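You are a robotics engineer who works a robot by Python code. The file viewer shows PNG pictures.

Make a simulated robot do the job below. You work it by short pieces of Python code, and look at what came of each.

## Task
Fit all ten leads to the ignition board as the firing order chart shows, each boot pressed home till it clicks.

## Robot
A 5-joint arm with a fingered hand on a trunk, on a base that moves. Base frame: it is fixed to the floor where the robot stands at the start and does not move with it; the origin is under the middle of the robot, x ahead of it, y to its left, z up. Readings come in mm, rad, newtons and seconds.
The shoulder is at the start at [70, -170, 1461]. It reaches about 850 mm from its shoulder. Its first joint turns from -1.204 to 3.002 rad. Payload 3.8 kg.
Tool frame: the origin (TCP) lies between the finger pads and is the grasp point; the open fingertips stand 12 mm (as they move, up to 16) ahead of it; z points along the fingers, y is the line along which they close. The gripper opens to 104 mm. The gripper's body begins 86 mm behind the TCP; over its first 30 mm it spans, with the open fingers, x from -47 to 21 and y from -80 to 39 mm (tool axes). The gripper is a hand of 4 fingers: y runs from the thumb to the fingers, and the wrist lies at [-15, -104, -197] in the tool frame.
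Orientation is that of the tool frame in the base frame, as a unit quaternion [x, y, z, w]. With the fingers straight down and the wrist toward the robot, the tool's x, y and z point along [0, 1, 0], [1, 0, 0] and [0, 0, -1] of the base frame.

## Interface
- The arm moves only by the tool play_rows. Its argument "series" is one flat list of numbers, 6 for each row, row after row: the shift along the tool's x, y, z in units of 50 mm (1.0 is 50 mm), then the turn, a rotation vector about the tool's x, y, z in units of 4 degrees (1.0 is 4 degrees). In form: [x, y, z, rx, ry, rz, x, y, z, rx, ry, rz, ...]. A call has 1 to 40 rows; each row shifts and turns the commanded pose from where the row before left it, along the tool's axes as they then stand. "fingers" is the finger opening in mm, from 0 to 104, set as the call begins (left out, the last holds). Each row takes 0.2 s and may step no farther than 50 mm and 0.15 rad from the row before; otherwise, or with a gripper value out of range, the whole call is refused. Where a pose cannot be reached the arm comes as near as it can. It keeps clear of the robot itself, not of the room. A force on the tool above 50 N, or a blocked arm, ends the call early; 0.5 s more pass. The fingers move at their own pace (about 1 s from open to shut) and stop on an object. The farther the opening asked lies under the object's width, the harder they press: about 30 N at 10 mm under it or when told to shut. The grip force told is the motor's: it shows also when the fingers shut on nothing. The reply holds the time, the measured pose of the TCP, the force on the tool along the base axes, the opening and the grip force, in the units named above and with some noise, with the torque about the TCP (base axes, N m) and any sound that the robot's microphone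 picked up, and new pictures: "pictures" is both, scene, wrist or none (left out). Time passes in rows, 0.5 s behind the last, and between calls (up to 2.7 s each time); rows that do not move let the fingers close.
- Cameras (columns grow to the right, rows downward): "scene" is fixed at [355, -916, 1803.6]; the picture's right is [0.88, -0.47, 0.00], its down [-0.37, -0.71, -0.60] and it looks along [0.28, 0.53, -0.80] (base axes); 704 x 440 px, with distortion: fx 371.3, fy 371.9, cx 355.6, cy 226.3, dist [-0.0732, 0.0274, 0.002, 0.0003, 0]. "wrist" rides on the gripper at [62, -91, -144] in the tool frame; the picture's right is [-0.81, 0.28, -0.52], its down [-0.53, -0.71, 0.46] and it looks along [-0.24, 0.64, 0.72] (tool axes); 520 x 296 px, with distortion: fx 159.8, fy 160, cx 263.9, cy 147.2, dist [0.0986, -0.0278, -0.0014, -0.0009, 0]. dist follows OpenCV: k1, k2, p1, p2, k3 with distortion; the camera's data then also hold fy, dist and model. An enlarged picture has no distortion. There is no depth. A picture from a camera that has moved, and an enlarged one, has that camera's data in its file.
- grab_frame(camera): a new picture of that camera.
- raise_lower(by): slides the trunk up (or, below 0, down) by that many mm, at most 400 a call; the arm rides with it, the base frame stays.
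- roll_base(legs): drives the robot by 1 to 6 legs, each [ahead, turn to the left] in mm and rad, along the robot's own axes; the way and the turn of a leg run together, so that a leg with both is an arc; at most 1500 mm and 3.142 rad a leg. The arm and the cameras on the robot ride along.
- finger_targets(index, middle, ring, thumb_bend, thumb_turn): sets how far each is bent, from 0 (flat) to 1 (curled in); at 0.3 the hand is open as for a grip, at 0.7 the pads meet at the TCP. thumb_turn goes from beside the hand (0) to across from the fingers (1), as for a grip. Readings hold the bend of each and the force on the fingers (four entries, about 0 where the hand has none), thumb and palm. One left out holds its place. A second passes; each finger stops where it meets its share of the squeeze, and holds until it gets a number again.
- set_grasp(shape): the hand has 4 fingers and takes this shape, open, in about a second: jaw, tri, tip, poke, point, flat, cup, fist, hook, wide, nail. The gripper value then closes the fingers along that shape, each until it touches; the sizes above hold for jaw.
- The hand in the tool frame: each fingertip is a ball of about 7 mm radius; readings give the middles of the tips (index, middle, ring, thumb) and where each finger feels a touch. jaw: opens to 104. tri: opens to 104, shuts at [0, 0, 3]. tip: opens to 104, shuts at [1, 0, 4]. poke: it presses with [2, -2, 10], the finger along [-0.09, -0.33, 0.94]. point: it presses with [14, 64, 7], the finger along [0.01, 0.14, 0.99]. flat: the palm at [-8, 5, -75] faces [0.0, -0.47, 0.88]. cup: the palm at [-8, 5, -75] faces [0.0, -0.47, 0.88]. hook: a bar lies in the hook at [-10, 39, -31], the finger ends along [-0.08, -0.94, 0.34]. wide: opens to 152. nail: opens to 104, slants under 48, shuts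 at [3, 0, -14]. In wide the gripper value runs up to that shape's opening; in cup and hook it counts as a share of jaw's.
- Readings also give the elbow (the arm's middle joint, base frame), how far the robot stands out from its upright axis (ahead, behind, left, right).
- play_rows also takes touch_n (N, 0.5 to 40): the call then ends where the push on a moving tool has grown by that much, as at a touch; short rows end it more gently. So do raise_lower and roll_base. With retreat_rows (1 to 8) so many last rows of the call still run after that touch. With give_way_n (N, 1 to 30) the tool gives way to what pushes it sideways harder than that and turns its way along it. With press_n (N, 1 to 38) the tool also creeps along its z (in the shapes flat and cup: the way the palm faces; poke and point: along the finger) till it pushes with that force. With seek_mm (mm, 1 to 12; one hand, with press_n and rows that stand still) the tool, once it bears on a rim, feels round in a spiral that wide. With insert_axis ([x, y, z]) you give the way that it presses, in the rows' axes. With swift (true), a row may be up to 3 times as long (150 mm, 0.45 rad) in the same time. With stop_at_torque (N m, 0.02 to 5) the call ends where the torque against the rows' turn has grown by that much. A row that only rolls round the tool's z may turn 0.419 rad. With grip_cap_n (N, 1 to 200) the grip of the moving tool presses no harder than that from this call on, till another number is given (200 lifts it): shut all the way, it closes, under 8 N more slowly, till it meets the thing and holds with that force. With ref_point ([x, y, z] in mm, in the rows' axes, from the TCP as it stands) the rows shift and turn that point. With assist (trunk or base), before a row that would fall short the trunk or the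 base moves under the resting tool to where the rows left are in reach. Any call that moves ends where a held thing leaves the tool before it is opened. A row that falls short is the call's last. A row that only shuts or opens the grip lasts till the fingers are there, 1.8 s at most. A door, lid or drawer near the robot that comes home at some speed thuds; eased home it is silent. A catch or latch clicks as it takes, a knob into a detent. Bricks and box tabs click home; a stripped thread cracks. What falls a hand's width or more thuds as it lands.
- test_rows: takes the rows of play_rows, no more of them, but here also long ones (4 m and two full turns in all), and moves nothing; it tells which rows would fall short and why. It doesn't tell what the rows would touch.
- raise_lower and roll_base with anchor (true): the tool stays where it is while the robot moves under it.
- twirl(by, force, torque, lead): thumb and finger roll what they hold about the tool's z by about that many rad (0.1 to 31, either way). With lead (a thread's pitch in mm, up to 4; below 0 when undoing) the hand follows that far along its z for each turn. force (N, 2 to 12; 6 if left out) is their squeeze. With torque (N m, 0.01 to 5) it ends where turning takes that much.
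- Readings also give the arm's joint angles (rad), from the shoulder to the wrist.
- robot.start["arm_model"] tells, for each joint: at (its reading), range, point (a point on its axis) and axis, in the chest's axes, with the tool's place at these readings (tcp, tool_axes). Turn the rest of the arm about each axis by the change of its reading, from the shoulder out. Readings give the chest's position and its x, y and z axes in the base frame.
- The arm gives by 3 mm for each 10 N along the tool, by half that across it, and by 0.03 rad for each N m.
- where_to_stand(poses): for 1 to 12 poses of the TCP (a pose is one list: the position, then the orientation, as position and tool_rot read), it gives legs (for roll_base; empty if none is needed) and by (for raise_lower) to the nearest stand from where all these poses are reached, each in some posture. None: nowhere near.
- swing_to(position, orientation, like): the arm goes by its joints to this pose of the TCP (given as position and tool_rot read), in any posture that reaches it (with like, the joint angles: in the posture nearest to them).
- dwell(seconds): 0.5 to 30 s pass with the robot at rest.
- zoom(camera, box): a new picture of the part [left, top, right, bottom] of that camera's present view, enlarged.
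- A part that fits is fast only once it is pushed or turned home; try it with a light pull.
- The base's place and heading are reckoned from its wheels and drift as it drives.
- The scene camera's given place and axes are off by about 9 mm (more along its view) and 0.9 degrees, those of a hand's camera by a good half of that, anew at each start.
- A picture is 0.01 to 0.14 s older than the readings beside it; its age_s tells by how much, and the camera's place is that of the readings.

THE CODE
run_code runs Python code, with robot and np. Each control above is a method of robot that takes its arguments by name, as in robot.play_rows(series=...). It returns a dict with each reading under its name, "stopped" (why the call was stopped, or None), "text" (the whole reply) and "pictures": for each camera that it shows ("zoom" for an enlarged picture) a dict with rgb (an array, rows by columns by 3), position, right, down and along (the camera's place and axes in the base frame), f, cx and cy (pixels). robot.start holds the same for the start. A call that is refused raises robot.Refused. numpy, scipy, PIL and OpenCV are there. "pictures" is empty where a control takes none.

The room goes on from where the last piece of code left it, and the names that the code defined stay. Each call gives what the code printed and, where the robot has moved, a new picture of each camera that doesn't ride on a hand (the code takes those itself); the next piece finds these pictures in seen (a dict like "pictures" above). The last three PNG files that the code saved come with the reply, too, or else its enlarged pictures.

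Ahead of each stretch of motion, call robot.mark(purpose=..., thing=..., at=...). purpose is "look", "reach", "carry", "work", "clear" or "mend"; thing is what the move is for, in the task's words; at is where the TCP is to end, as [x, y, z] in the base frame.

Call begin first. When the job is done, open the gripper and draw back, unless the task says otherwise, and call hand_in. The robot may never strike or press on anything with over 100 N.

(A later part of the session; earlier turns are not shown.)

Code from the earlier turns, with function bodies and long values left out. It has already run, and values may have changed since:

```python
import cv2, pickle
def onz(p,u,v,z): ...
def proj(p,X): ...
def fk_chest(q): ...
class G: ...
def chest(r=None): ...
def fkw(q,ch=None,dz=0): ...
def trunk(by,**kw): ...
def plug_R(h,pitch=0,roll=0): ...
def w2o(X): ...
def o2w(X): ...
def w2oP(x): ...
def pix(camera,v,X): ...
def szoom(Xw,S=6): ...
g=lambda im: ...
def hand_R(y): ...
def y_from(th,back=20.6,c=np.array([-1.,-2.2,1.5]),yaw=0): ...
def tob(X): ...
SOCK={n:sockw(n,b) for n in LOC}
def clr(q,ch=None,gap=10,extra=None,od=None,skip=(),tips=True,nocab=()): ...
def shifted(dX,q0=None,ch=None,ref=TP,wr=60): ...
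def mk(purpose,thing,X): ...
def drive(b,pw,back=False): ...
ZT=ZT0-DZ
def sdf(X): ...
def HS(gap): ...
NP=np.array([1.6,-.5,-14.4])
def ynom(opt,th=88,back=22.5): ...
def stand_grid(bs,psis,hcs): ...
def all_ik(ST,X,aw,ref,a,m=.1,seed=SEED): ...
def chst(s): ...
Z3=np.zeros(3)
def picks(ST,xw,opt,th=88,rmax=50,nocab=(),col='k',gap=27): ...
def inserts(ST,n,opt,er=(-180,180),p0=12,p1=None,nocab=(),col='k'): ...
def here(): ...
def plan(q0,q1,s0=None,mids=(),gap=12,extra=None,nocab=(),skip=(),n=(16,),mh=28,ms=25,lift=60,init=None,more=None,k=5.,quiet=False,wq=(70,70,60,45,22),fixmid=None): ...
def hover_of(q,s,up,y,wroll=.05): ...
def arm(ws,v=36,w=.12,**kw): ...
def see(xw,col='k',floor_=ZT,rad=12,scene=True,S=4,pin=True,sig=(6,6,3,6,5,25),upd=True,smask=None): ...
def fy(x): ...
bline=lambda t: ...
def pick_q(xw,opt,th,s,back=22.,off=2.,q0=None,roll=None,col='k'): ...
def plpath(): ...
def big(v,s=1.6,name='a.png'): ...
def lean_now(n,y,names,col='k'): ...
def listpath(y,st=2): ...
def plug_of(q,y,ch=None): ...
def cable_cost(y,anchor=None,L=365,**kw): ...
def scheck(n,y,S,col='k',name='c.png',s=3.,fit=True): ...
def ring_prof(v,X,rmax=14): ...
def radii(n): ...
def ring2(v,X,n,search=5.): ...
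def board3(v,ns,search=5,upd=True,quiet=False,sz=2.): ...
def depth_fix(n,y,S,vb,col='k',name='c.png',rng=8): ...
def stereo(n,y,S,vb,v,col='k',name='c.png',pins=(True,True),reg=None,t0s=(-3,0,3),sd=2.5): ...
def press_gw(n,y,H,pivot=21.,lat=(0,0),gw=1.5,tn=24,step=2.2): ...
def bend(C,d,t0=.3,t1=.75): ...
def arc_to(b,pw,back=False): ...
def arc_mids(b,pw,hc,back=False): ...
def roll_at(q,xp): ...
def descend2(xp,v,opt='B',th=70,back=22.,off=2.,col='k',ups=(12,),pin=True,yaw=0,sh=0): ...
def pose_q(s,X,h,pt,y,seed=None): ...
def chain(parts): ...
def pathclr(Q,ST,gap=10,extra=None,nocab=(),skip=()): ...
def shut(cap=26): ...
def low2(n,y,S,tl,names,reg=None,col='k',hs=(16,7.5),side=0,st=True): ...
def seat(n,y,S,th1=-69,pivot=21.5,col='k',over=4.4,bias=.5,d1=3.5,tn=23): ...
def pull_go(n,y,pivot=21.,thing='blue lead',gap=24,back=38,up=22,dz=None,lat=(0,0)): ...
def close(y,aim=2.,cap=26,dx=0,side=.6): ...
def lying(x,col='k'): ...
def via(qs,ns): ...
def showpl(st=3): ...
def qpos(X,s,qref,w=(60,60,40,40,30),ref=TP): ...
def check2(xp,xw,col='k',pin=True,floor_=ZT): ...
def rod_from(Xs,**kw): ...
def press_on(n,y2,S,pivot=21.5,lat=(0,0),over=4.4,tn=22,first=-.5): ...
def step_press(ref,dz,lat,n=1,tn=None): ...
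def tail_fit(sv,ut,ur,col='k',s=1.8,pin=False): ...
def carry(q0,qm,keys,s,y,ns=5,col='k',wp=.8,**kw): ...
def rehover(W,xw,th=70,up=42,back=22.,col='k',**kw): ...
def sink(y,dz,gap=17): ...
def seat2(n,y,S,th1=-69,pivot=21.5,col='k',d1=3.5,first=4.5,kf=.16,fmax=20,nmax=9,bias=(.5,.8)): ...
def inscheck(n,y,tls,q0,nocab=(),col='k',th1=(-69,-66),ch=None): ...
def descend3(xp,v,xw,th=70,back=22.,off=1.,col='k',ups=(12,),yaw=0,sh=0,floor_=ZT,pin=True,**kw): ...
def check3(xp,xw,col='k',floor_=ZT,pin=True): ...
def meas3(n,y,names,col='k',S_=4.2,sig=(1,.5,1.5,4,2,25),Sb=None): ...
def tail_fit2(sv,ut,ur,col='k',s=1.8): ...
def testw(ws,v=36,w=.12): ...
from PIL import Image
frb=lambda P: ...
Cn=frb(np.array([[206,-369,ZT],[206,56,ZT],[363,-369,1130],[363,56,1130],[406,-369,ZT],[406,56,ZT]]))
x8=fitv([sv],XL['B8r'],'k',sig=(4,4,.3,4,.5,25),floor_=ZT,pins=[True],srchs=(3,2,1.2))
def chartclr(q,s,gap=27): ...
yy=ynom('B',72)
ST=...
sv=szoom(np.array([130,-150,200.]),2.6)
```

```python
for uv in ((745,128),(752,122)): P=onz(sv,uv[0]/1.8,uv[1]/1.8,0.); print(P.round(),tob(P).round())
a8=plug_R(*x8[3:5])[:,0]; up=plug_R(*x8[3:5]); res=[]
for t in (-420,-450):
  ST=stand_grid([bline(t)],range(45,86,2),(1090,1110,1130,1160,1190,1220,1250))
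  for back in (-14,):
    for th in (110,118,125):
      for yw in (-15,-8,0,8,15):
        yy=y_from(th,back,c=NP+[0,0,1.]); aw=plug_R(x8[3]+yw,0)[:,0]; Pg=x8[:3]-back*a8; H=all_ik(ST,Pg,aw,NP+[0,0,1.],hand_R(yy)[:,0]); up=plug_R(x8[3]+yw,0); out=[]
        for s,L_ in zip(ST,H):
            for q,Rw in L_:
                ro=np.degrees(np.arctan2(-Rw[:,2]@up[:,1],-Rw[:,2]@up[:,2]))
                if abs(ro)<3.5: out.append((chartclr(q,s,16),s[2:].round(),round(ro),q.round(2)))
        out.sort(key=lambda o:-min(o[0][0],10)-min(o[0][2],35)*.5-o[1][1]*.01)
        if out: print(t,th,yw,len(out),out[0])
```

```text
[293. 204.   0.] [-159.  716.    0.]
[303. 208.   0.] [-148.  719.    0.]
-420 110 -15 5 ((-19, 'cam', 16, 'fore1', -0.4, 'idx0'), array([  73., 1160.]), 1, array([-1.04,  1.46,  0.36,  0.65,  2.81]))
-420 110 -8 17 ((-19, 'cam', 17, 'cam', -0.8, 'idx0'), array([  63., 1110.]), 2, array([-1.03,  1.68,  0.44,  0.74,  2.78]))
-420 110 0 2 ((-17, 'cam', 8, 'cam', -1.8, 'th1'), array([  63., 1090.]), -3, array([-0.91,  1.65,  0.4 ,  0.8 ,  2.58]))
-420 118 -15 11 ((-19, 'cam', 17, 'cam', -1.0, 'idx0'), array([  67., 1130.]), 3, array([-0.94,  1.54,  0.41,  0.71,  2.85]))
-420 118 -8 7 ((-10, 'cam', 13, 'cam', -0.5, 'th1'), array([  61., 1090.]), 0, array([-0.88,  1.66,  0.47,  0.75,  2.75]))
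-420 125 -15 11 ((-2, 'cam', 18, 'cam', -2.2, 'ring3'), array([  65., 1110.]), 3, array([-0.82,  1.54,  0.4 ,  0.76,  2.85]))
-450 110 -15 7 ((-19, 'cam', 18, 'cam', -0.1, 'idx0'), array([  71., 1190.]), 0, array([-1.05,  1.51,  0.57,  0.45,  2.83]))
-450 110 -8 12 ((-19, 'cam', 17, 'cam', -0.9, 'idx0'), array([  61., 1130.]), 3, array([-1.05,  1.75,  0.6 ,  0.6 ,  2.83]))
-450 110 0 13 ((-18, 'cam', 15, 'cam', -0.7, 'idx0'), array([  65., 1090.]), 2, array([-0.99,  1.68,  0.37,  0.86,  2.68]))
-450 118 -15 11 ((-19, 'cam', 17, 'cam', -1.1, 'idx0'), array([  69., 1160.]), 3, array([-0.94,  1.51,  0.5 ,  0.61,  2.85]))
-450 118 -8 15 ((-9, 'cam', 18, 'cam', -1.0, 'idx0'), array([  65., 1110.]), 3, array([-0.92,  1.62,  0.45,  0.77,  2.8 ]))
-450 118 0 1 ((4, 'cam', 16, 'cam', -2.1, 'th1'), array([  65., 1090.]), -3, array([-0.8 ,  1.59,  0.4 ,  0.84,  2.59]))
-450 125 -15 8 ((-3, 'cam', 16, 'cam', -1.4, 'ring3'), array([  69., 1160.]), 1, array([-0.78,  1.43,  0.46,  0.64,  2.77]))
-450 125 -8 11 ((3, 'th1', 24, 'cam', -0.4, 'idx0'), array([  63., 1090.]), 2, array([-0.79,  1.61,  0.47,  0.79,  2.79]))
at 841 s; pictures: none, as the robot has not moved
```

```python
LEG=frb(np.array([[-159,-481,0]]))[0,:2]; print(LEG.round()); nm,C,r_=HS(26); print({n:(c.round().tolist(),round(rr)) for n,c,rr in zip(nm,C,r_)})
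def scanpick(bs,psis,hcs,opt,th,back,gap,yws=(0,),tol=3.5):
    ST=stand_grid(bs,psis,hcs); out=[]
    for yw in yws:
        yy=y_from(th if opt=='A' else -th,back,c=NP+[0,0,1.]); up=plug_R(x8[3]+yw,0); H=all_ik(ST,x8[:3]-back*a8,up[:,0],NP+[0,0,1.],hand_R(yy)[:,0])
        for s,L_ in zip(ST,H):
            for q,Rw in L_:
                ro=np.degrees(np.arctan2(-Rw[:,2]@up[:,1],-Rw[:,2]@up[:,2]))
                if abs(ro)<tol and not(q[1]<0 and q[0]<.4): out.append((chartclr(q,s,gap),s.round(),round(ro),yw,q.round(2)))
    return out
ue=np.array([.992,.127])
for t,de in ((-440,30),(-420,60),(-400,80)):
    b_=bline(t)+de*ue
    for th in (118,125):
        out=scanpick([b_],range(50,90,2),(1110,1140,1170,1200,1240),'A',th,-14,16,(0,-8)); out.sort(key=lambda o:-min(o[0][0],10)-min(o[0][2],35)*.5); print(t,de,round(np.linalg.norm(b_-LEG)),th,len(out),out[:1])
print('south end')
for u in (100,250,400,550):
  for v_ in (-830,-900):
    b_=frb(np.array([[u,v_,0]]))[0,:2]
    for th in (75,90):
        out=scanpick([b_],range(60,200,4),(1100,1150,1200,1260,1320,1400,1480),'B',th,20,22); out.sort(key=lambda o:-min(o[0][2],60)); print(u,v_,th,len(out),out[:1])
```

```text
[ 444. -984.]
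{'idx0': ([2.0, 27.0, -13.0], 7), 'idx1': ([4.0, 42.0, -18.0], 8), 'idx2': ([8.0, 41.0, -40.0], 10), 'idx3': ([11.0, 33.0, -58.0], 12), 'mid0': ([-9.0, -4.0, -47.0], 7), 'mid1': ([-9.0, 6.0, -33.0], 8), 'mid2': ([-10.0, 20.0, -32.0], 8), 'mid3': ([-10.0, 33.0, -31.0], 9), 'mid4': ([-11.0, 31.0, -60.0], 12), 'ring0': ([-25.0, -7.0, -55.0], 7), 'ring1': ([-26.0, 2.0, -41.0], 8), 'ring2': ([-28.0, 18.0, -38.0], 8), 'ring3': ([-30.0, 33.0, -37.0], 9), 'ring4': ([-33.0, 27.0, -64.0], 12), 'th0': ([2.0, -30.0, -15.0], 8), 'th1': ([0.0, -41.0, -29.0], 10), 'th2': ([-2.0, -35.0, -52.0], 14), 'th3': ([-3.0, -28.0, -62.0], 17), 'palm': ([-13.0, 8.0, -86.0], 32), 'palm2': ([-13.0, -25.0, -106.0], 33), 'palm3': ([-15.0, -50.0, -128.0], 36), 'flange': ([-15.0, -71.0, -153.0], 42), 'wrist': ([-15.0, -104.0, -197.0], 47), 'cam': ([66.0, -99.0, -152.0], 19), 'stalk': ([38.0, -98.0, -165.0], 12)}
-440 30 365 118 21 [((4, 'cam', 23, 'cam', -0.8, 'idx0'), array([ 190., -723.,   64., 1140.]), 3, 0, array([-0.85,  1.55,  0.5 ,  0.81,  2.6 ]))]
-440 30 365 125 17 [((7, 'th1', 35, 'cam', -0.2, 'idx0'), array([ 190., -723.,   62., 1110.]), 1, 0, array([-0.75,  1.56,  0.49,  0.89,  2.62]))]
-420 60 364 118 15 [((4, 'cam', 24, 'cam', -1.2, 'idx0'), array([ 217., -699.,   68., 1200.]), 3, 0, array([-0.82,  1.38,  0.45,  0.82,  2.48]))]
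-420 60 364 125 19 [((7, 'th1', 36, 'cam', -0.9, 'idx0'), array([ 217., -699.,   52., 1110.]), 3, 0, array([-0.76,  1.68,  0.77,  0.74,  2.64]))]
-400 80 372 118 14 [((4, 'cam', 23, 'cam', -1.0, 'idx0'), array([ 234., -677.,   58., 1200.]), 3, 0, array([-0.83,  1.5 ,  0.73,  0.66,  2.47]))]
-400 80 372 125 16 [((7, 'th1', 36, 'cam', -0.8, 'idx0'), array([ 234., -677.,   56., 1170.]), 3, 0, array([-0.75,  1.51,  0.7 ,  0.76,  2.51]))]
south end
100 -830 75 1 [((-9, 'idx2', 87, 'fore2', -1.2, 'idx1'), array([  746., -1297.,   104.,  1100.]), -1, 0, array([-0.97,  2.33,  1.24,  1.31,  1.16]))]
100 -830 90 3 [((-9, 'idx2', 111, 'fore2', -2.2, 'idx1'), array([  746., -1297.,   100.,  1100.]), -2, 0, array([-0.84,  2.32,  1.45,  1.02,  1.01]))]
100 -900 75 1 [((-9, 'idx2', 85, 'fore3', -0.3, 'th0'), array([  754., -1366.,   120.,  1100.]), 3, 0, array([-1.03,  2.03,  0.85,  1.58,  1.13]))]
100 -900 90 2 [((-9, 'idx2', 114, 'fore2', -0.1, 'th0'), array([  754., -1366.,   112.,  1100.]), 2, 0, array([-0.89,  2.11,  1.13,  1.24,  1.02]))]
250 -830 75 2 [((-9, 'idx2', 120, 'palm', 0.1, 'idx1'), array([  894., -1278.,   112.,  1100.]), 1, 0, array([-0.79,  2.3 ,  1.65,  0.97,  1.35]))]
250 -830 90 1 [((-9, 'idx2', 115, 'palm', -1.6, 'idx1'), array([  894., -1278.,   108.,  1100.]), -1, 0, array([-0.71,  2.33,  1.83,  0.67,  1.21]))]
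250 -900 75 3 [((-9, 'idx2', 120, 'palm', 0.2, 'th0'), array([  903., -1347.,   120.,  1100.]), 2, 0, array([-0.85,  2.19,  1.36,  1.15,  1.35]))]
250 -900 90 0 []
400 -830 75 1 [((-9, 'idx2', 116, 'palm', -2.3, 'idx1'), array([ 1043., -1259.,   124.,  1100.]), -3, 0, array([-0.71,  2.34,  1.9 ,  0.65,  1.6 ]))]
400 -830 90 3 [((-9, 'idx2', 115, 'palm', -1.6, 'idx1'), array([ 1043., -1259.,   124.,  1150.]), -1, 0, array([-0.76,  2.24,  2.05,  0.26,  1.35]))]
400 -900 75 1 [((-9, 'idx2', 117, 'palm', -1.8, 'idx1'), array([ 1052., -1328.,   132.,  1150.]), -2, 0, array([-0.86,  2.17,  1.6 ,  0.77,  1.51]))]
400 -900 90 3 [((-9, 'idx2', 113, 'palm', -2.4, 'idx1'), array([ 1052., -1328.,   128.,  1150.]), -3, 0, array([-0.8 ,  2.22,  1.8 ,  0.44,  1.37]))]
550 -830 75 1 [((-9, 'idx2', 117, 'palm', -1.4, 'idx1'), array([ 1192., -1240.,   140.,  1100.]), -1, 0, array([-0.66,  2.26,  1.97,  0.44,  1.8 ]))]
550 -830 90 2 [((-9, 'idx2', 114, 'palm', -1.8, 'idx1'), array([ 1192., -1240.,   176.,  1400.]), -1, 0, array([-1.02,  1.13,  1.62,  0.09,  0.95]))]
550 -900 75 0 []
550 -900 90 2 [((-9, 'idx2', 118, 'palm', 0.1, 'th0'), array([ 1201., -1309.,   140.,  1100.]), 2, 0, array([-0.65,  2.23,  1.89,  0.32,  1.61]))]
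at 841 s; pictures: none, as the robot has not moved
```

```python
def upclr(q,s):
    ch=chst(s); pc,Rc,pts,_=fk_chest(q); sh=ch[0]+ch[1]@pts[0]; s2=ch[0]+ch[1]@pts[1]; el=ch[0]+ch[1]@pts[2]
    X=np.array([sh,s2]+[s2+(el-s2)*t for t in (.25,.5,.75)]); r_=np.array([90,90,70,68,68]); D=sdf(X)
    return min((round(float((d-r_).min())),o) for o,d in D.items()),min((round(float((np.linalg.norm(X[:,None]-C,axis=-1).min(1)-r_).min())),o) for o,C in G.cab.items()),el.round()
b8=bline(-420)+45*ue; print(b8.round(),np.linalg.norm(b8-LEG).round())
for th in (122,126):
    out=scanpick([b8],range(48,80,2),(1110,1130,1150,1170,1190,1210),'A',th,-14,16,(0,),tol=3); out.sort(key=lambda o:o[1][2])
    for o_ in out: print(th,o_,upclr(o_[4],o_[1])[:2])
for b_ in (b8,bline(-320)):
    ST=stand_grid([b_],range(26,80,3),(1200,1240,1280,1320,1360)); O=inserts(ST,'c6','B'); oo=sorted([(d['hard'][0],s,d) for s,o in zip(ST,O) for d in o],key=lambda o:-o[0])
    for sc,s,d in oo[:5]: print('c6',s.round(),d['q'].round(2),d['e'],d['hard'],d['soft'],upclr(d['q'],s))
```

```text
[ 202. -701.] 372.0
122 ((7, 'th1', 27, 'cam', -0.2, 'th1'), array([ 202., -701.,   54., 1110.]), 0, 0, array([-0.77,  1.67,  0.72,  0.72,  2.6 ])) ((92, 'boot c2'), (78, '2'))
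122 ((7, 'th1', 26, 'cam', -1.1, 'th1'), array([ 202., -701.,   56., 1130.]), -1, 0, array([-0.75,  1.6 ,  0.7 ,  0.7 ,  2.54])) ((105, 'boot c2'), (83, '4'))
122 ((7, 'th1', 29, 'cam', -0.3, 'idx0'), array([ 202., -701.,   58., 1130.]), 2, 0, array([-0.78,  1.59,  0.62,  0.78,  2.58])) ((102, 'boot c2'), (78, '4'))
122 ((7, 'th1', 25, 'cam', -2.2, 'th1'), array([ 202., -701.,   58., 1150.]), -3, 0, array([-0.71,  1.52,  0.68,  0.69,  2.47])) ((119, 'boot c2'), (86, '4'))
122 ((7, 'th1', 26, 'cam', -0.8, 'th1'), array([ 202., -701.,   60., 1150.]), -1, 0, array([-0.74,  1.51,  0.6 ,  0.76,  2.5 ])) ((117, 'boot c2'), (82, '4'))
122 ((7, 'th1', 28, 'cam', -0.1, 'idx0'), array([ 202., -701.,   62., 1150.]), 1, 0, array([-0.76,  1.49,  0.53,  0.82,  2.53])) ((114, 'boot c2'), (78, '4'))
122 ((7, 'th1', 29, 'cam', -0.4, 'idx0'), array([ 202., -701.,   64., 1150.]), 2, 0, array([-0.77,  1.47,  0.45,  0.88,  2.53])) ((112, 'boot c2'), (73, '4'))
122 ((7, 'th1', 25, 'cam', -1.5, 'th1'), array([ 202., -701.,   64., 1170.]), -2, 0, array([-0.71,  1.42,  0.49,  0.8 ,  2.44])) ((130, 'boot c2'), (82, '4'))
122 ((7, 'th1', 29, 'cam', -0.5, 'idx0'), array([ 202., -701.,   66., 1150.]), 2, 0, array([-0.77,  1.44,  0.38,  0.93,  2.53])) ((111, 'boot c2'), (66, '4'))
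122 ((7, 'th1', 26, 'cam', -1.2, 'th1'), array([ 202., -701.,   66., 1170.]), -1, 0, array([-0.71,  1.39,  0.41,  0.86,  2.45])) ((129, 'boot c2'), (75, '4'))
126 ((7, 'th1', 36, 'cam', -0.7, 'th1'), array([ 202., -701.,   56., 1110.]), 0, 0, array([-0.71,  1.6 ,  0.65,  0.79,  2.58])) ((89, 'boot c2'), (74, '2'))
126 ((7, 'th1', 37, 'cam', -0.5, 'idx0'), array([ 202., -701.,   58., 1110.]), 2, 0, array([-0.74,  1.58,  0.57,  0.87,  2.61])) ((85, 'boot c2'), (70, '2'))
126 ((7, 'th1', 34, 'cam', -1.7, 'th1'), array([ 202., -701.,   58., 1130.]), -2, 0, array([-0.68,  1.53,  0.62,  0.79,  2.51])) ((102, 'boot c2'), (78, '4'))
126 ((7, 'th1', 36, 'cam', -0.5, 'th1'), array([ 202., -701.,   60., 1130.]), 0, 0, array([-0.71,  1.51,  0.54,  0.85,  2.54])) ((99, 'boot c2'), (74, '4'))
126 ((7, 'th1', 37, 'cam', -0.2, 'idx0'), array([ 202., -701.,   62., 1130.]), 1, 0, array([-0.72,  1.49,  0.47,  0.91,  2.56])) ((97, 'boot c2'), (70, '4'))
126 ((7, 'th1', 34, 'cam', -2.0, 'th1'), array([ 202., -701.,   62., 1150.]), -2, 0, array([-0.66,  1.44,  0.5 ,  0.84,  2.46])) ((114, 'boot c2'), (78, '4'))
126 ((7, 'th1', 37, 'cam', -0.4, 'idx0'), array([ 202., -701.,   64., 1130.]), 2, 0, array([-0.72,  1.47,  0.39,  0.97,  2.56])) ((95, 'boot c2'), (65, '4'))
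126 ((7, 'th1', 35, 'cam', -1.5, 'th1'), array([ 202., -701.,   64., 1150.]), -2, 0, array([-0.67,  1.42,  0.42,  0.9 ,  2.47])) ((112, 'boot c2'), (73, '4'))
c6 [ 202. -701.   44. 1200.] [-0.85  1.89  1.94  1.08 -0.61] 104 (12.0, 'idx2', 'bankR') (22.1, 'th2', '8') ((183, 'boot c2'), (144, '4'), array([ 665., -937., 1248.]))
c6 [ 202. -701.   50. 1240.] [-1.02  1.9   1.81  1.18 -0.78] 112 (10.2, 'th2', 'boot c8') (15.9, 'th2', '8') ((210, 'boot c2'), (151, '4'), array([ 693., -880., 1272.]))
c6 [ 202. -701.   53. 1280.] [-1.05  1.68  1.81  1.04 -0.79] 101 (10.2, 'idx2', 'boot c4') (22.5, 'idx2', '4') ((243, 'boot c2'), (171, '4'), array([ 677., -913., 1273.]))
c6 [ 202. -701.   47. 1240.] [-0.94  1.78  1.9   1.01 -0.68] 100 (9.5, 'idx2', 'boot c4') (22.0, 'idx2', '4') ((214, 'boot c2'), (158, '4'), array([ 667., -937., 1258.]))
c6 [ 202. -701.   47. 1200.] [-0.94  2.03  1.83  1.26 -0.74] 118 (6.6, 'th2', 'boot c8') (12.6, 'th2', '8') ((178, 'boot c2'), (136, '4'), array([ 691., -872., 1264.]))
c6 [ 145. -607.   38. 1200.] [-0.93  1.95  1.64  1.41 -0.71] 103 (12.0, 'idx2', 'bankR') (22.3, 'th2', '8') ((189, 'boot c2'), (147, '4'), array([ 592., -872., 1252.]))
c6 [ 145. -607.   41. 1240.] [-0.99  1.82  1.62  1.32 -0.74] 98 (8.0, 'idx2', 'boot c4') (21.0, 'idx2', '4') ((220, 'boot c2'), (164, '4'), array([ 590., -880., 1262.]))
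c6 [ 145. -607.   35. 1200.] [-0.83  1.84  1.75  1.23 -0.58] 91 (4.2, 'idx2', 'boot c4') (18.5, 'idx2', '4') ((193, 'boot c2'), (163, '4'), array([ 558., -925., 1239.]))
c6 [ 145. -607.   47. 1320.] [-1.01  1.42  1.62  1.07 -0.75] 76 (3.5, 'idx2', 'boot c4') (15.6, 'idx2', '4') ((287, 'boot c2'), (208, '4'), array([ 543., -921., 1268.]))
c6 [ 145. -607.   35. 1240.] [-0.84  1.67  1.81  1.01 -0.57] 77 (3.3, 'idx2', 'boot c4') (16.0, 'idx2', '4') ((226, 'boot c2'), (183, '4'), array([ 529., -958., 1239.]))
at 841 s; pictures: none, as the robot has not moved
```

```python
s0=here(); d=b8-s0[:2]; aD=np.degrees(np.arctan2(-d[1],-d[0])); s8=np.r_[b8,57.,1125.]
qg,yg,ro=pick_q(x8,'A',124,s8,back=-14,off=1.); qh=hover_of(qg,s8,45,yg); print(round(ro),qg.round(2),qh.round(2),chartclr(qg,s8,16),chartclr(qh,s8,16),fkw(qh,chst(s8))[0].round())
mids=[np.r_[s0[:2],aD,s0[3]],np.r_[b8,aD,s0[3]],np.r_[b8,57.,s0[3]]]
qa=shifted(np.array([-70,10,50.])); qb=qpos((430,-520,1230),s0,[-.8,1.2,1.7,.3,.3]); print(qa.round(2),qb.round(2))
init=via([G.q,qa,qb,qh],[3,9,12])
W=plan(G.q,qh,s0,mids,gap=18,n=(12,12),lift=0,init=init,mh=45,ms=45); showpl(4)
```

```text
0 [-0.73  1.58  0.65  0.77  2.55] [-0.75  1.61  0.49  0.94  2.6 ] (7, 'th1', 31, 'cam', -0.7, 'th1') (33, 'th1', 47, 'cam', 37.1, 'idx0') [1033. -827.  893.]
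[-0.87  0.94  1.07  1.48 -0.76] [-1.    1.44  1.05  1.86  2.39]
cost 3210 hard 46 th0 @1 soft 35 palm3 @1 top 1247 len 514
[  24. 1480.] [ 522. -519.  990.] [ 0.91  0.23 -0.34] [-0.72  0.88  1.06  1.16 -0.68]
[  24. 1480.] [ 473. -505. 1046.] [ 0.63  0.57 -0.53] [-0.78  0.98  1.02  1.53 -0.01]
[  24. 1480.] [ 471. -527. 1114.] [ 0.14  0.74 -0.66] [-0.79  1.17  0.93  1.75  0.69]
[  24. 1480.] [ 512. -569. 1175.] [-0.28  0.68 -0.67] [-0.78  1.37  0.79  1.75  1.5 ]
[  34. 1480.] [ 572. -493. 1175.] [-0.39  0.63 -0.67] [-0.78  1.37  0.79  1.75  1.5 ]
[  43. 1480.] [ 618. -408. 1175.] [-0.49  0.55 -0.67] [-0.78  1.37  0.79  1.75  1.5 ]
[  53. 1480.] [ 650. -316. 1175.] [-0.58  0.46 -0.67] [-0.78  1.37  0.79  1.75  1.5 ]
[  63. 1480.] [ 665. -220. 1175.] [-0.65  0.35 -0.67] [-0.78  1.37  0.79  1.75  1.5 ]
[  73. 1480.] [ 664. -123. 1175.] [-0.7   0.24 -0.67] [-0.78  1.37  0.79  1.75  1.5 ]
[  82. 1480.] [ 646.  -27. 1175.] [-0.73  0.12 -0.67] [-0.78  1.37  0.79  1.75  1.5 ]
[  92. 1480.] [ 613.   64. 1175.] [-0.74 -0.01 -0.67] [-0.78  1.37  0.79  1.75  1.5 ]
[ 102. 1480.] [ 565.  148. 1175.] [-0.73 -0.13 -0.67] [-0.78  1.37  0.79  1.75  1.5 ]
[ 102. 1480.] [ 585.   48. 1175.] [-0.73 -0.13 -0.67] [-0.78  1.37  0.79  1.75  1.5 ]
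[ 102. 1480.] [ 606.  -51. 1175.] [-0.73 -0.13 -0.67] [-0.78  1.37  0.79  1.75  1.5 ]
[ 102. 1480.] [ 627. -151. 1175.] [-0.73 -0.13 -0.67] [-0.78  1.37  0.79  1.75  1.5 ]
[ 102. 1480.] [ 647. -251. 1175.] [-0.73 -0.13 -0.67] [-0.78  1.37  0.79  1.75  1.5 ]
[ 102. 1480.] [ 668. -350. 1175.] [-0.73 -0.13 -0.67] [-0.78  1.37  0.79  1.75  1.5 ]
[  94. 1480.] [ 711. -439. 1175.] [-0.74 -0.04 -0.67] [-0.78  1.37  0.79  1.75  1.5 ]
[  84. 1480.] [ 749. -531. 1175.] [-0.73  0.09 -0.67] [-0.78  1.37  0.79  1.75  1.5 ]
[  74. 1480.] [ 770. -627. 1175.] [-0.71  0.22 -0.67] [-0.78  1.37  0.79  1.75  1.5 ]
[  64. 1480.] [ 774. -726. 1175.] [-0.66  0.34 -0.67] [-0.78  1.37  0.79  1.75  1.5 ]
[  57. 1480.] [ 789. -802. 1180.] [-0.61  0.4  -0.68] [-0.78  1.4   0.74  1.7   1.65]
[  57. 1480.] [ 879. -808. 1200.] [-0.54  0.46 -0.71] [-0.77  1.49  0.6   1.46  2.16]
[  57. 1480.] [ 969. -817. 1225.] [-0.32  0.54 -0.78] [-0.76  1.57  0.51  1.18  2.46]
[  57. 1480.] [1033. -827. 1247.] [-0.1   0.55 -0.83] [-0.75  1.61  0.49  0.94  2.6 ]
at 841 s; pictures: none, as the robot has not moved
```

```python
W=plan(G.q,qh,s0,mids,gap=18,n=(12,12),lift=0,init=G.pl['Q'],mh=70,ms=85,k=8); showpl(9); print(np.array(W[0])[-1].round(2))
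testw(W[0]); print(min(upclr(q,s)[1] for q,s in zip(*plpath())))
testw(list(W[0][::3])+list(W[1]))
```

```text
cost 126322 hard 52 th1 @1 soft 44 palm3 @1 top 1247 len 614
[  24. 1480.] [ 522. -519.  990.] [ 0.91  0.23 -0.34] [-0.72  0.88  1.06  1.16 -0.68]
[  24. 1480.] [ 428. -541. 1154.] [-0.21  0.72 -0.67] [-0.99  1.35  0.98  1.89  0.81]
[  38. 1480.] [ 560. -450. 1211.] [-0.76  0.34 -0.56] [-1.03  1.59  0.87  1.89  1.6 ]
[  60. 1480.] [ 628. -256. 1211.] [-0.83  0.03 -0.56] [-1.03  1.59  0.87  1.89  1.6 ]
[  82. 1480.] [ 619.  -52. 1211.] [-0.78 -0.28 -0.56] [-1.03  1.59  0.87  1.89  1.6 ]
[ 102. 1480.] [ 552.   91. 1211.] [-0.65 -0.52 -0.56] [-1.03  1.59  0.87  1.89  1.6 ]
[ 102. 1480.] [ 599. -133. 1211.] [-0.65 -0.52 -0.56] [-1.03  1.59  0.87  1.89  1.6 ]
[ 102. 1480.] [ 645. -357. 1211.] [-0.65 -0.52 -0.56] [-1.03  1.59  0.87  1.89  1.6 ]
[  84. 1480.] [ 722. -556. 1211.] [-0.77 -0.31 -0.56] [-1.03  1.59  0.87  1.89  1.6 ]
[  62. 1480.] [ 738. -764. 1211.] [-0.83  0.01 -0.56] [-1.03  1.59  0.87  1.89  1.6 ]
[  57. 1480.] [ 912. -814. 1223.] [-0.51  0.38 -0.77] [-0.84  1.6   0.53  1.41  2.27]
[  57. 1480.] [1033. -827. 1247.] [-0.1   0.55 -0.83] [-0.75  1.61  0.49  0.94  2.6 ]
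[-1.03  1.59  0.87  1.89  1.6 ]
23 every row is in reach
fingertips at the last pose, as now bent (base frame): [[484.0, -559.0, 1224.0], [502.0, -596.0, 1229.0], [515.0, -606.0, 1220.0], [467.0, -590.0, 1218.0]]
(277, '5')
36 every row is in reach
fingertips at the last pose, as now bent (base frame): [[726.0, -758.0, 1259.0], [695.0, -776.0, 1280.0], [685.0, -791.0, 1279.0], [694.0, -744.0, 1261.0]]
at 841 s; pictures: scene
```

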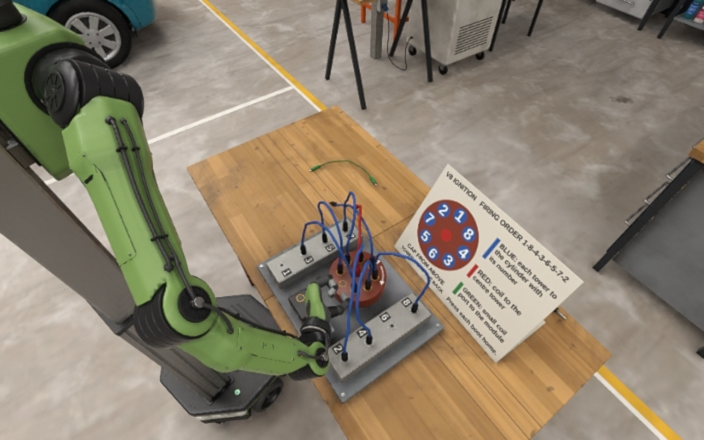

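```python
mk('reach','blue lead behind the chart',x8[:3]+14*a8)
r=arm(list(W[0]),fingers=17); assert not r['stopped']
r=drive(b8,57.,back=True); print(r['stopped'],here())
sv=robot.grab_frame(camera='scene')['pictures']['scene']; Image.fromarray(sv['rgb']).resize((1408,880),Image.LANCZOS).save('a.png')
```

```text
t 846.7 stop None pos [ 467.6 -567.9 1210.1] F [-0.1, 1.0, 1.3] M [0.01, 0.01, 0.02] gap 18.0 grip 0.2 hc 1479.7 psi 23.8 
t 855.4 stop None pos [ 735.7 -809.6 1210.2] F [0.0, 0.2, -0.8] M [0.0, -0.01, 0.0] gap 18.0 grip 0.0 hc 1479.7 psi 57.4 
None [ 203.79 -697.11   57.01 1479.7 ]
at 855 s; pictures: scene, a.png
```

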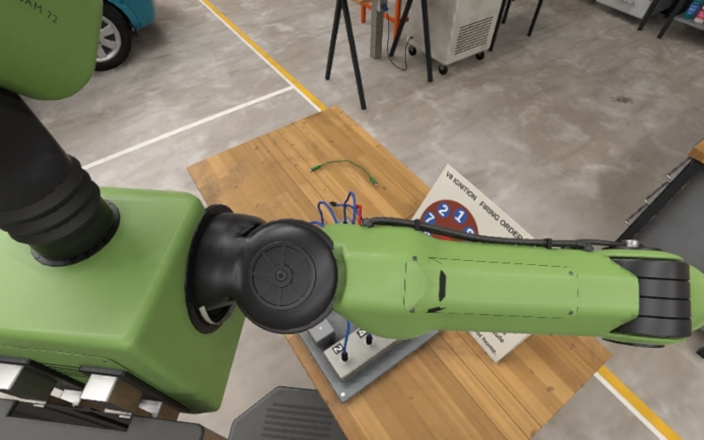

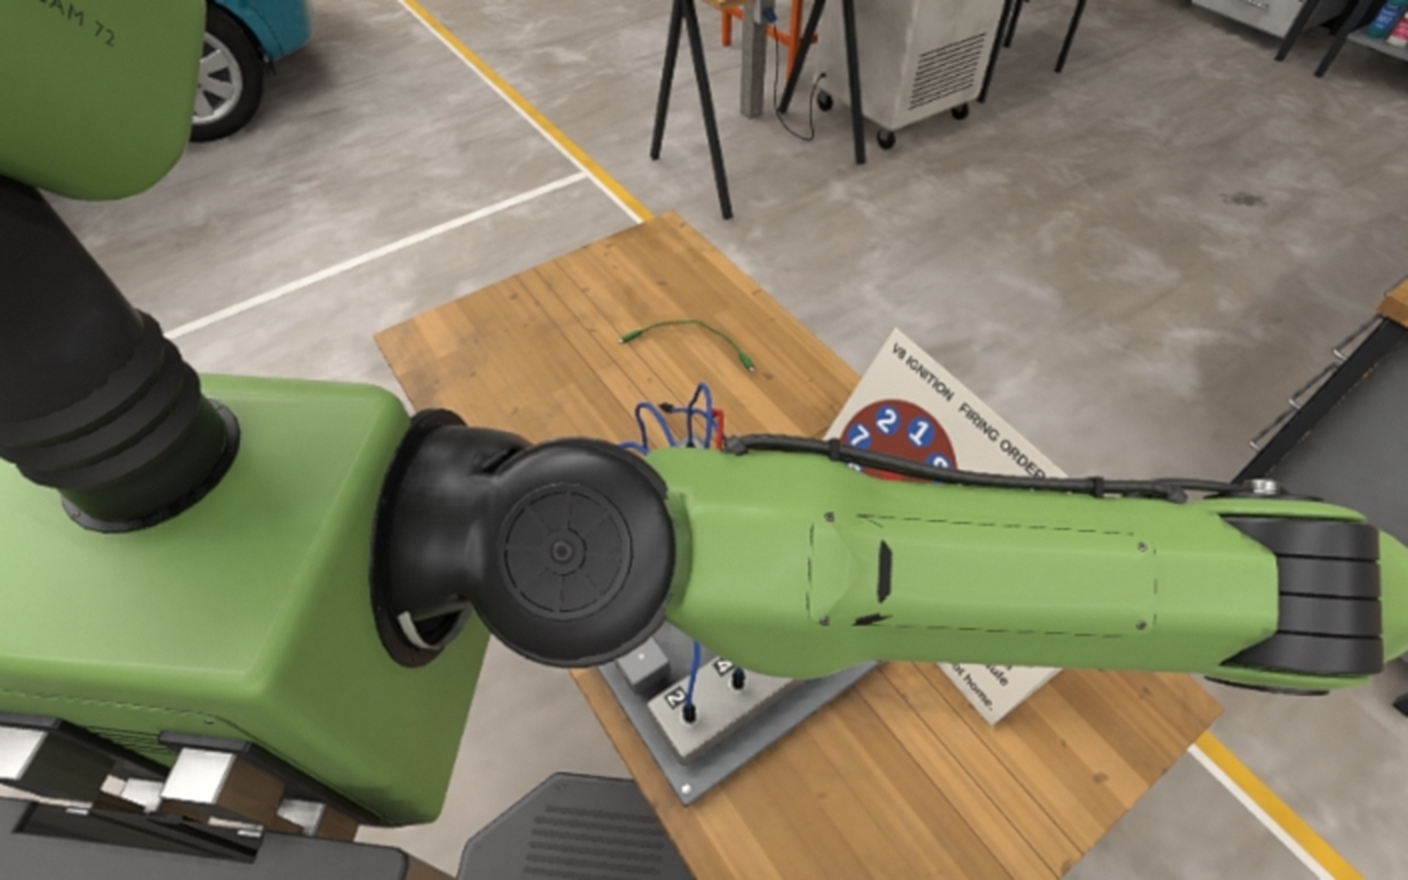

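```python
w=robot.grab_frame(camera='wrist')['pictures']['wrist']
def wover(w,s=2.6,name='a.png'):
    im=cv2.resize(g(w['rgb']),None,fx=s,fy=s,interpolation=cv2.INTER_CUBIC)
    def P(X): return np.array([pix('wrist',w,w2o(x)) for x in X])*s+(s-1)/2
    def seg(a,b,c=(255,0,255)):
        X=np.linspace(a,b,40); ok=(np.array([w2o(x) for x in X])-w['position'])@w['along']>40; U=P(X)
        for u,o_ in zip(U,ok):
            if o_ and np.abs(u).max()<5000: cv2.circle(im,(int(u[0]),int(u[1])),1,c,-1)
    for i,j in ((0,1),(2,3),(4,5),(0,2),(1,3),(0,4)): seg(Cn[i],Cn[j])
    T_=frb(np.array([[-190,-531,ZT],[467,-531,ZT],[467,766,ZT],[-190,766,ZT]]))
    for i in range(4): seg(T_[i],T_[(i+1)%4],(255,255,0))
    for n in SOCK:
        if (w2o(SOCK[n])-w['position'])@w['along']>40: u=P([SOCK[n]])[0]; cv2.circle(im,(int(u[0]),int(u[1])),2,(0,255,255),-1)
    seg(x8[:3]-40*a8,x8[:3]+30*a8,(255,0,0))
    Image.fromarray(im).save(name)
wover(w); print(w['position'],w['along'])
```

```text
[ 821.9 -921.2 1324.2] [-0.49  0.73 -0.47]
at 855 s; pictures: a.png
```

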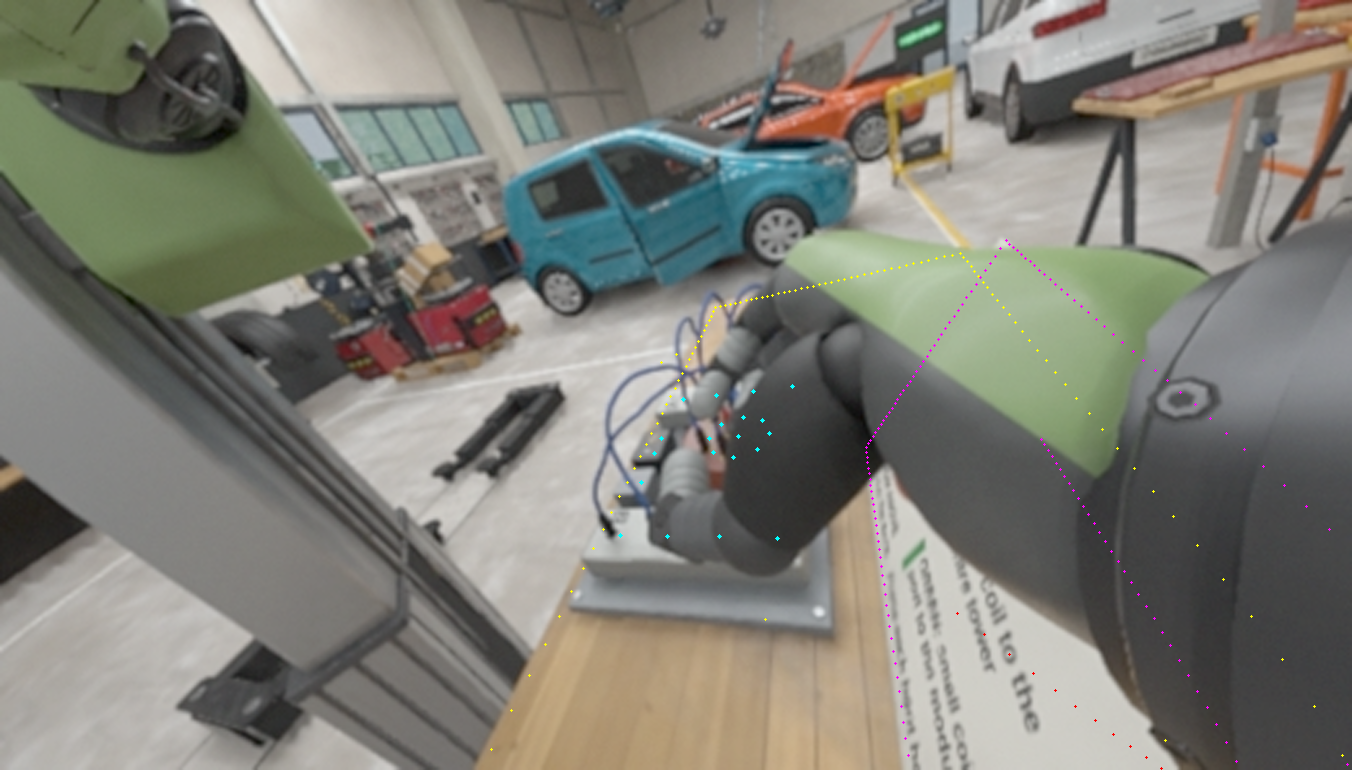

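```python
r=arm(list(W[1]),still=1); assert not r['stopped']
w=robot.grab_frame(camera='wrist')['pictures']['wrist']; wover(w); print(w['position'],w['along'])
```

```text
t 859.1 stop None pos [1037.4 -823.7 1245.7] F [-0.2, -0.1, -0.7] M [-0.02, 0.01, 0.04] gap 18.0 grip 0.1 hc 1477.8 psi 57.4 
[ 954.7 -865.  1401.9] [ 0.59  0.3  -0.75]
at 859 s; pictures: scene, a.png
```

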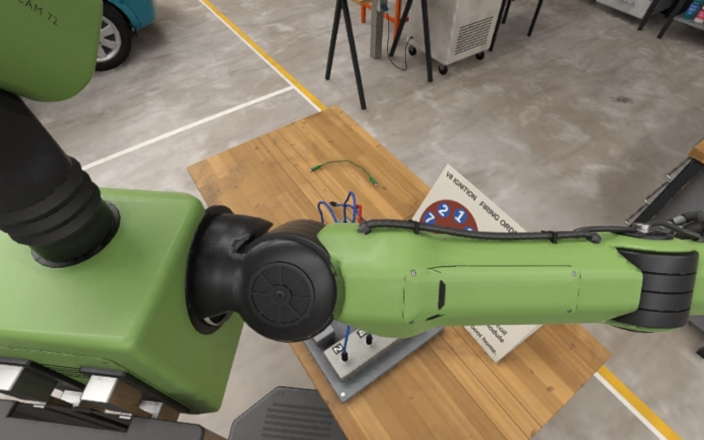

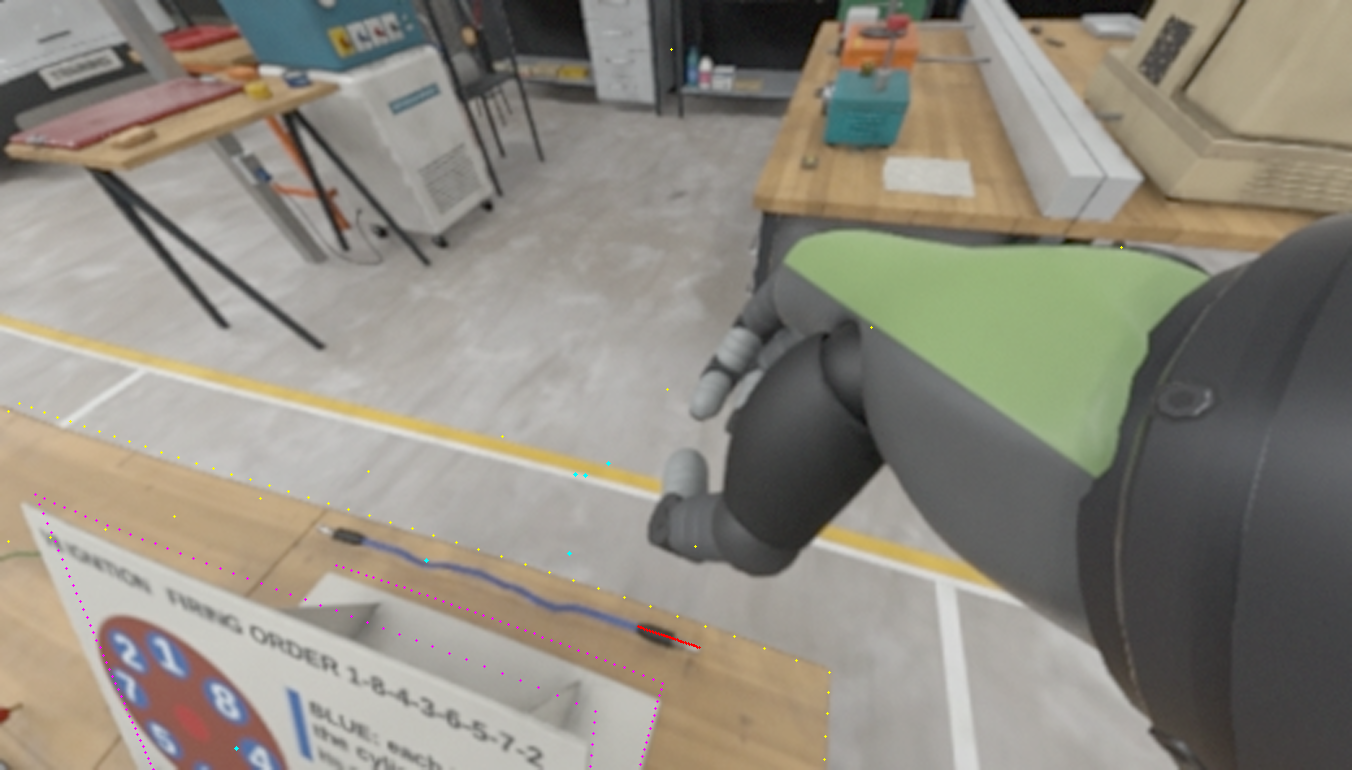

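```python
xp,v=see(x8,rad=20,scene=False,S=6); print(xp,w2oP(x8))
od0=G.od.copy(); 
Xw=o2w(xp[:3]); print('delta',(x8[:3]-Xw).round(1)); G.od[:2]+=(x8[:3]-Xw)[:2]
w=robot.grab_frame(camera='wrist')['pictures']['wrist']; wover(w,name='b.png'); print(here())
s=here(); s[3]=1125; qg,yg,ro=pick_q(x8,'A',124,s,back=-14,off=1.); print(round(ro,1),qg.round(2),chartclr(qg,s,17))
for h in (1400,1330,1270,1240,1200,1160,1125): s[3]=h; print(h,chartclr(G.q,s,18))
```

```text
fit [1028.09 -801.1   868.32  -82.72    1.89   -0.67] sd [0.  0.1 0.2 0.2 1.2 1.1] shift [] [165] 0.33
moved [-2.4 -6.1  1.  -1.7  1.8 -1.1]
[1028.09 -801.1   868.32  -82.72    1.89   -0.67] [1030.44 -794.97  867.31  -80.97    0.05    0.46]
delta [ 2.4  6.1 -1. ]
[ 205.37 -692.4    57.04 1477.8 ]
0.8 [-0.75  1.58  0.62  0.81  2.56] (7, 'th1', 32, 'cam', -0.0, 'idx0')
1400 (59, 'th1', 69, 'th1', 313.6, 'idx1')
1330 (49, 'th1', 46, 'th1', 243.7, 'idx1')
1270 (41, 'th1', 64, 'th2', 183.9, 'idx1')
1240 (38, 'th1', 51, 'cam', 154.0, 'idx1')
1200 (33, 'th1', 36, 'cam', 114.1, 'idx0')
1160 (29, 'th1', 36, 'cam', 74.2, 'idx0')
1125 (26, 'th1', 39, 'cam', 39.3, 'th1')
at 859 s; pictures: a.png, b.png
```

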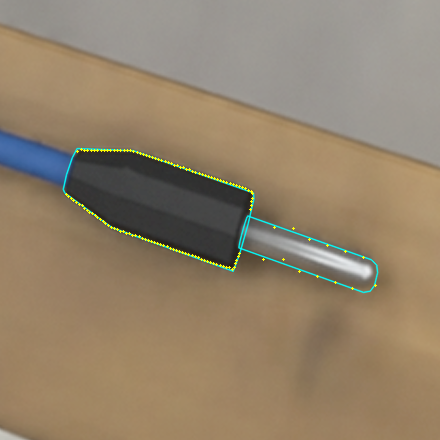

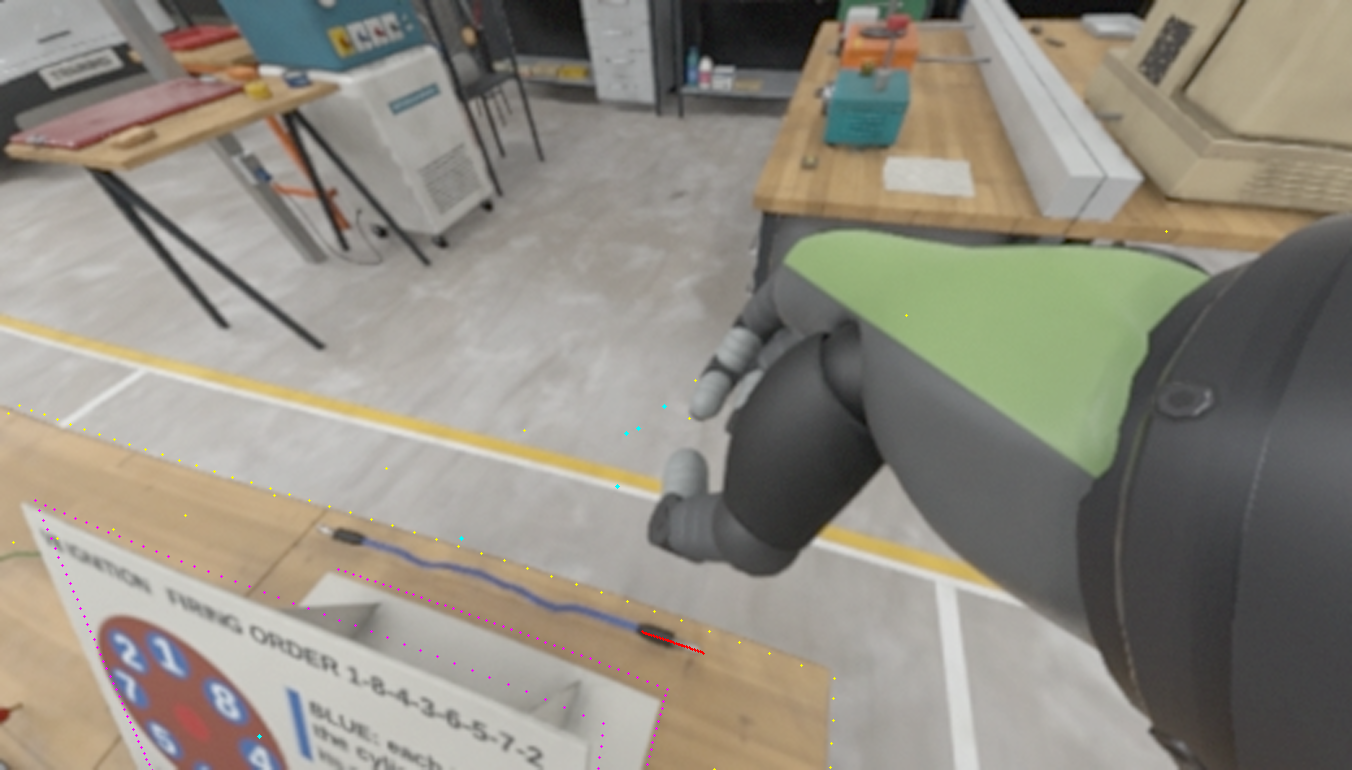

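```python
sv=szoom(np.array([280,-740,1400.]),1.6); big(sv,1.8,'a.png')
s=here(); ch=chst(s)
im=cv2.resize(g(sv['rgb']),None,fx=1.8,fy=1.8,interpolation=cv2.INTER_CUBIC)
def box(lo,hi,c):
    import itertools
    V=np.array([ch[0]+ch[1]@np.array(p) for p in itertools.product(*zip(lo,hi))]); U=proj(sv,V)*1.8
    for i in range(8):
        for j in (1,2,4):
            if not i&j: cv2.line(im,tuple(int(a) for a in U[i]),tuple(int(a) for a in U[i+j]),c,1)
box((-20,-95,-220),(150,95,75),(255,0,255)); Image.fromarray(im).save('a.png')
print(tob(ch[0]+ch[1]@np.array([150,-95,0])).round())
```

```text
[-190. -109. 1478.]
at 859 s; pictures: a.png
```

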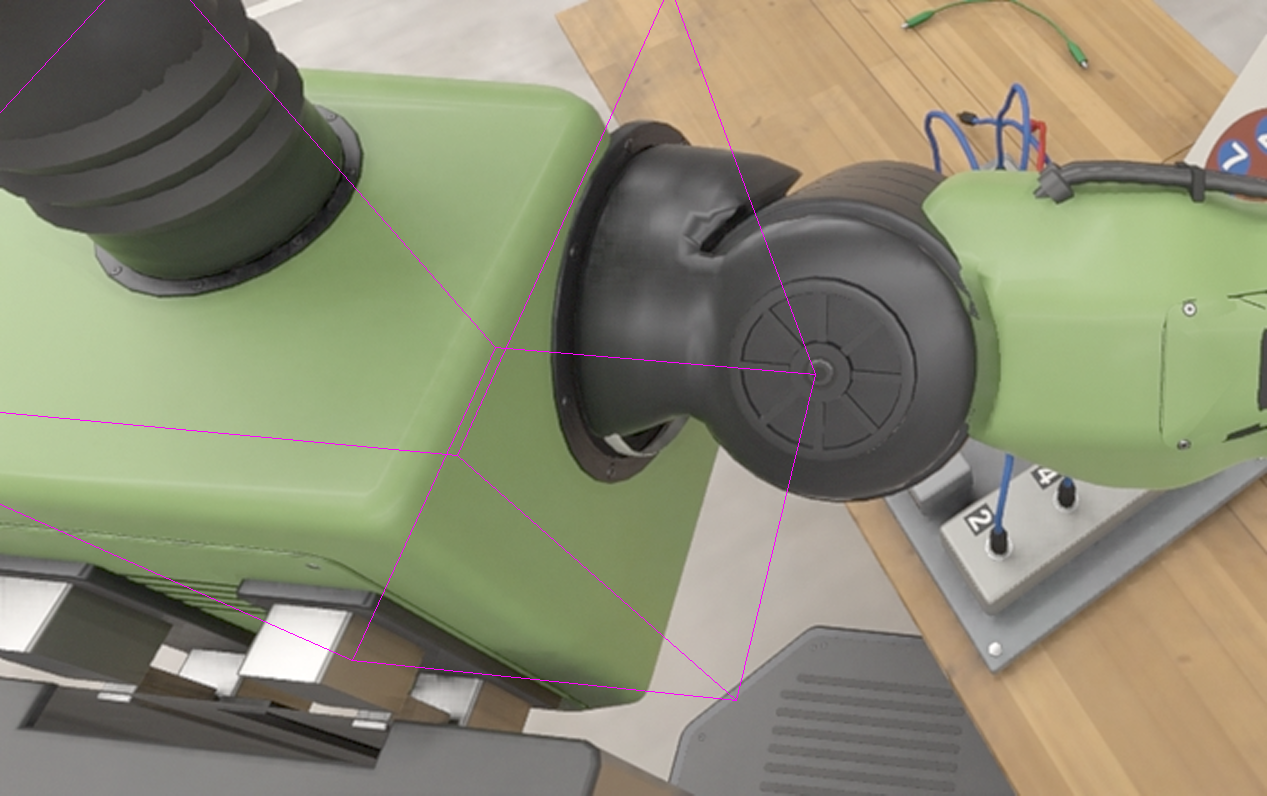

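```python
r=trunk(1125-chest()[0][2]); assert not r['stopped']
xp,v=see(x8,rad=14,scene=False,S=4); print(xp,w2oP(x8))
w=robot.grab_frame(camera='wrist')['pictures']['wrist']; wover(w,name='b.png')
sv=szoom(x8[:3]+[0,-20,20],6); big(sv,1.4,'c.png')
```

```text
t 863.4 stop None pos [1037.  -822.8  895.6] F [0.0, -0.2, -0.7] M [0.01, 0.0, 0.0] gap 18.0 grip 0.0 hc 1125.9 psi 57.4 
fit [1030.27 -799.29  868.61  -82.73   -0.74   -0.  ] sd [0.2 0.1 0.4 0.4 0.7 2.8] shift [] [120] 0.09
moved [ 2.2  1.8  1.3 -1.8 -0.8 -0.5]
[1030.27 -799.29  868.61  -82.73   -0.74   -0.  ] [1028.09 -801.1   867.31  -80.97    0.05    0.46]
at 863 s; pictures: scene, a.png, b.png, c.png
```

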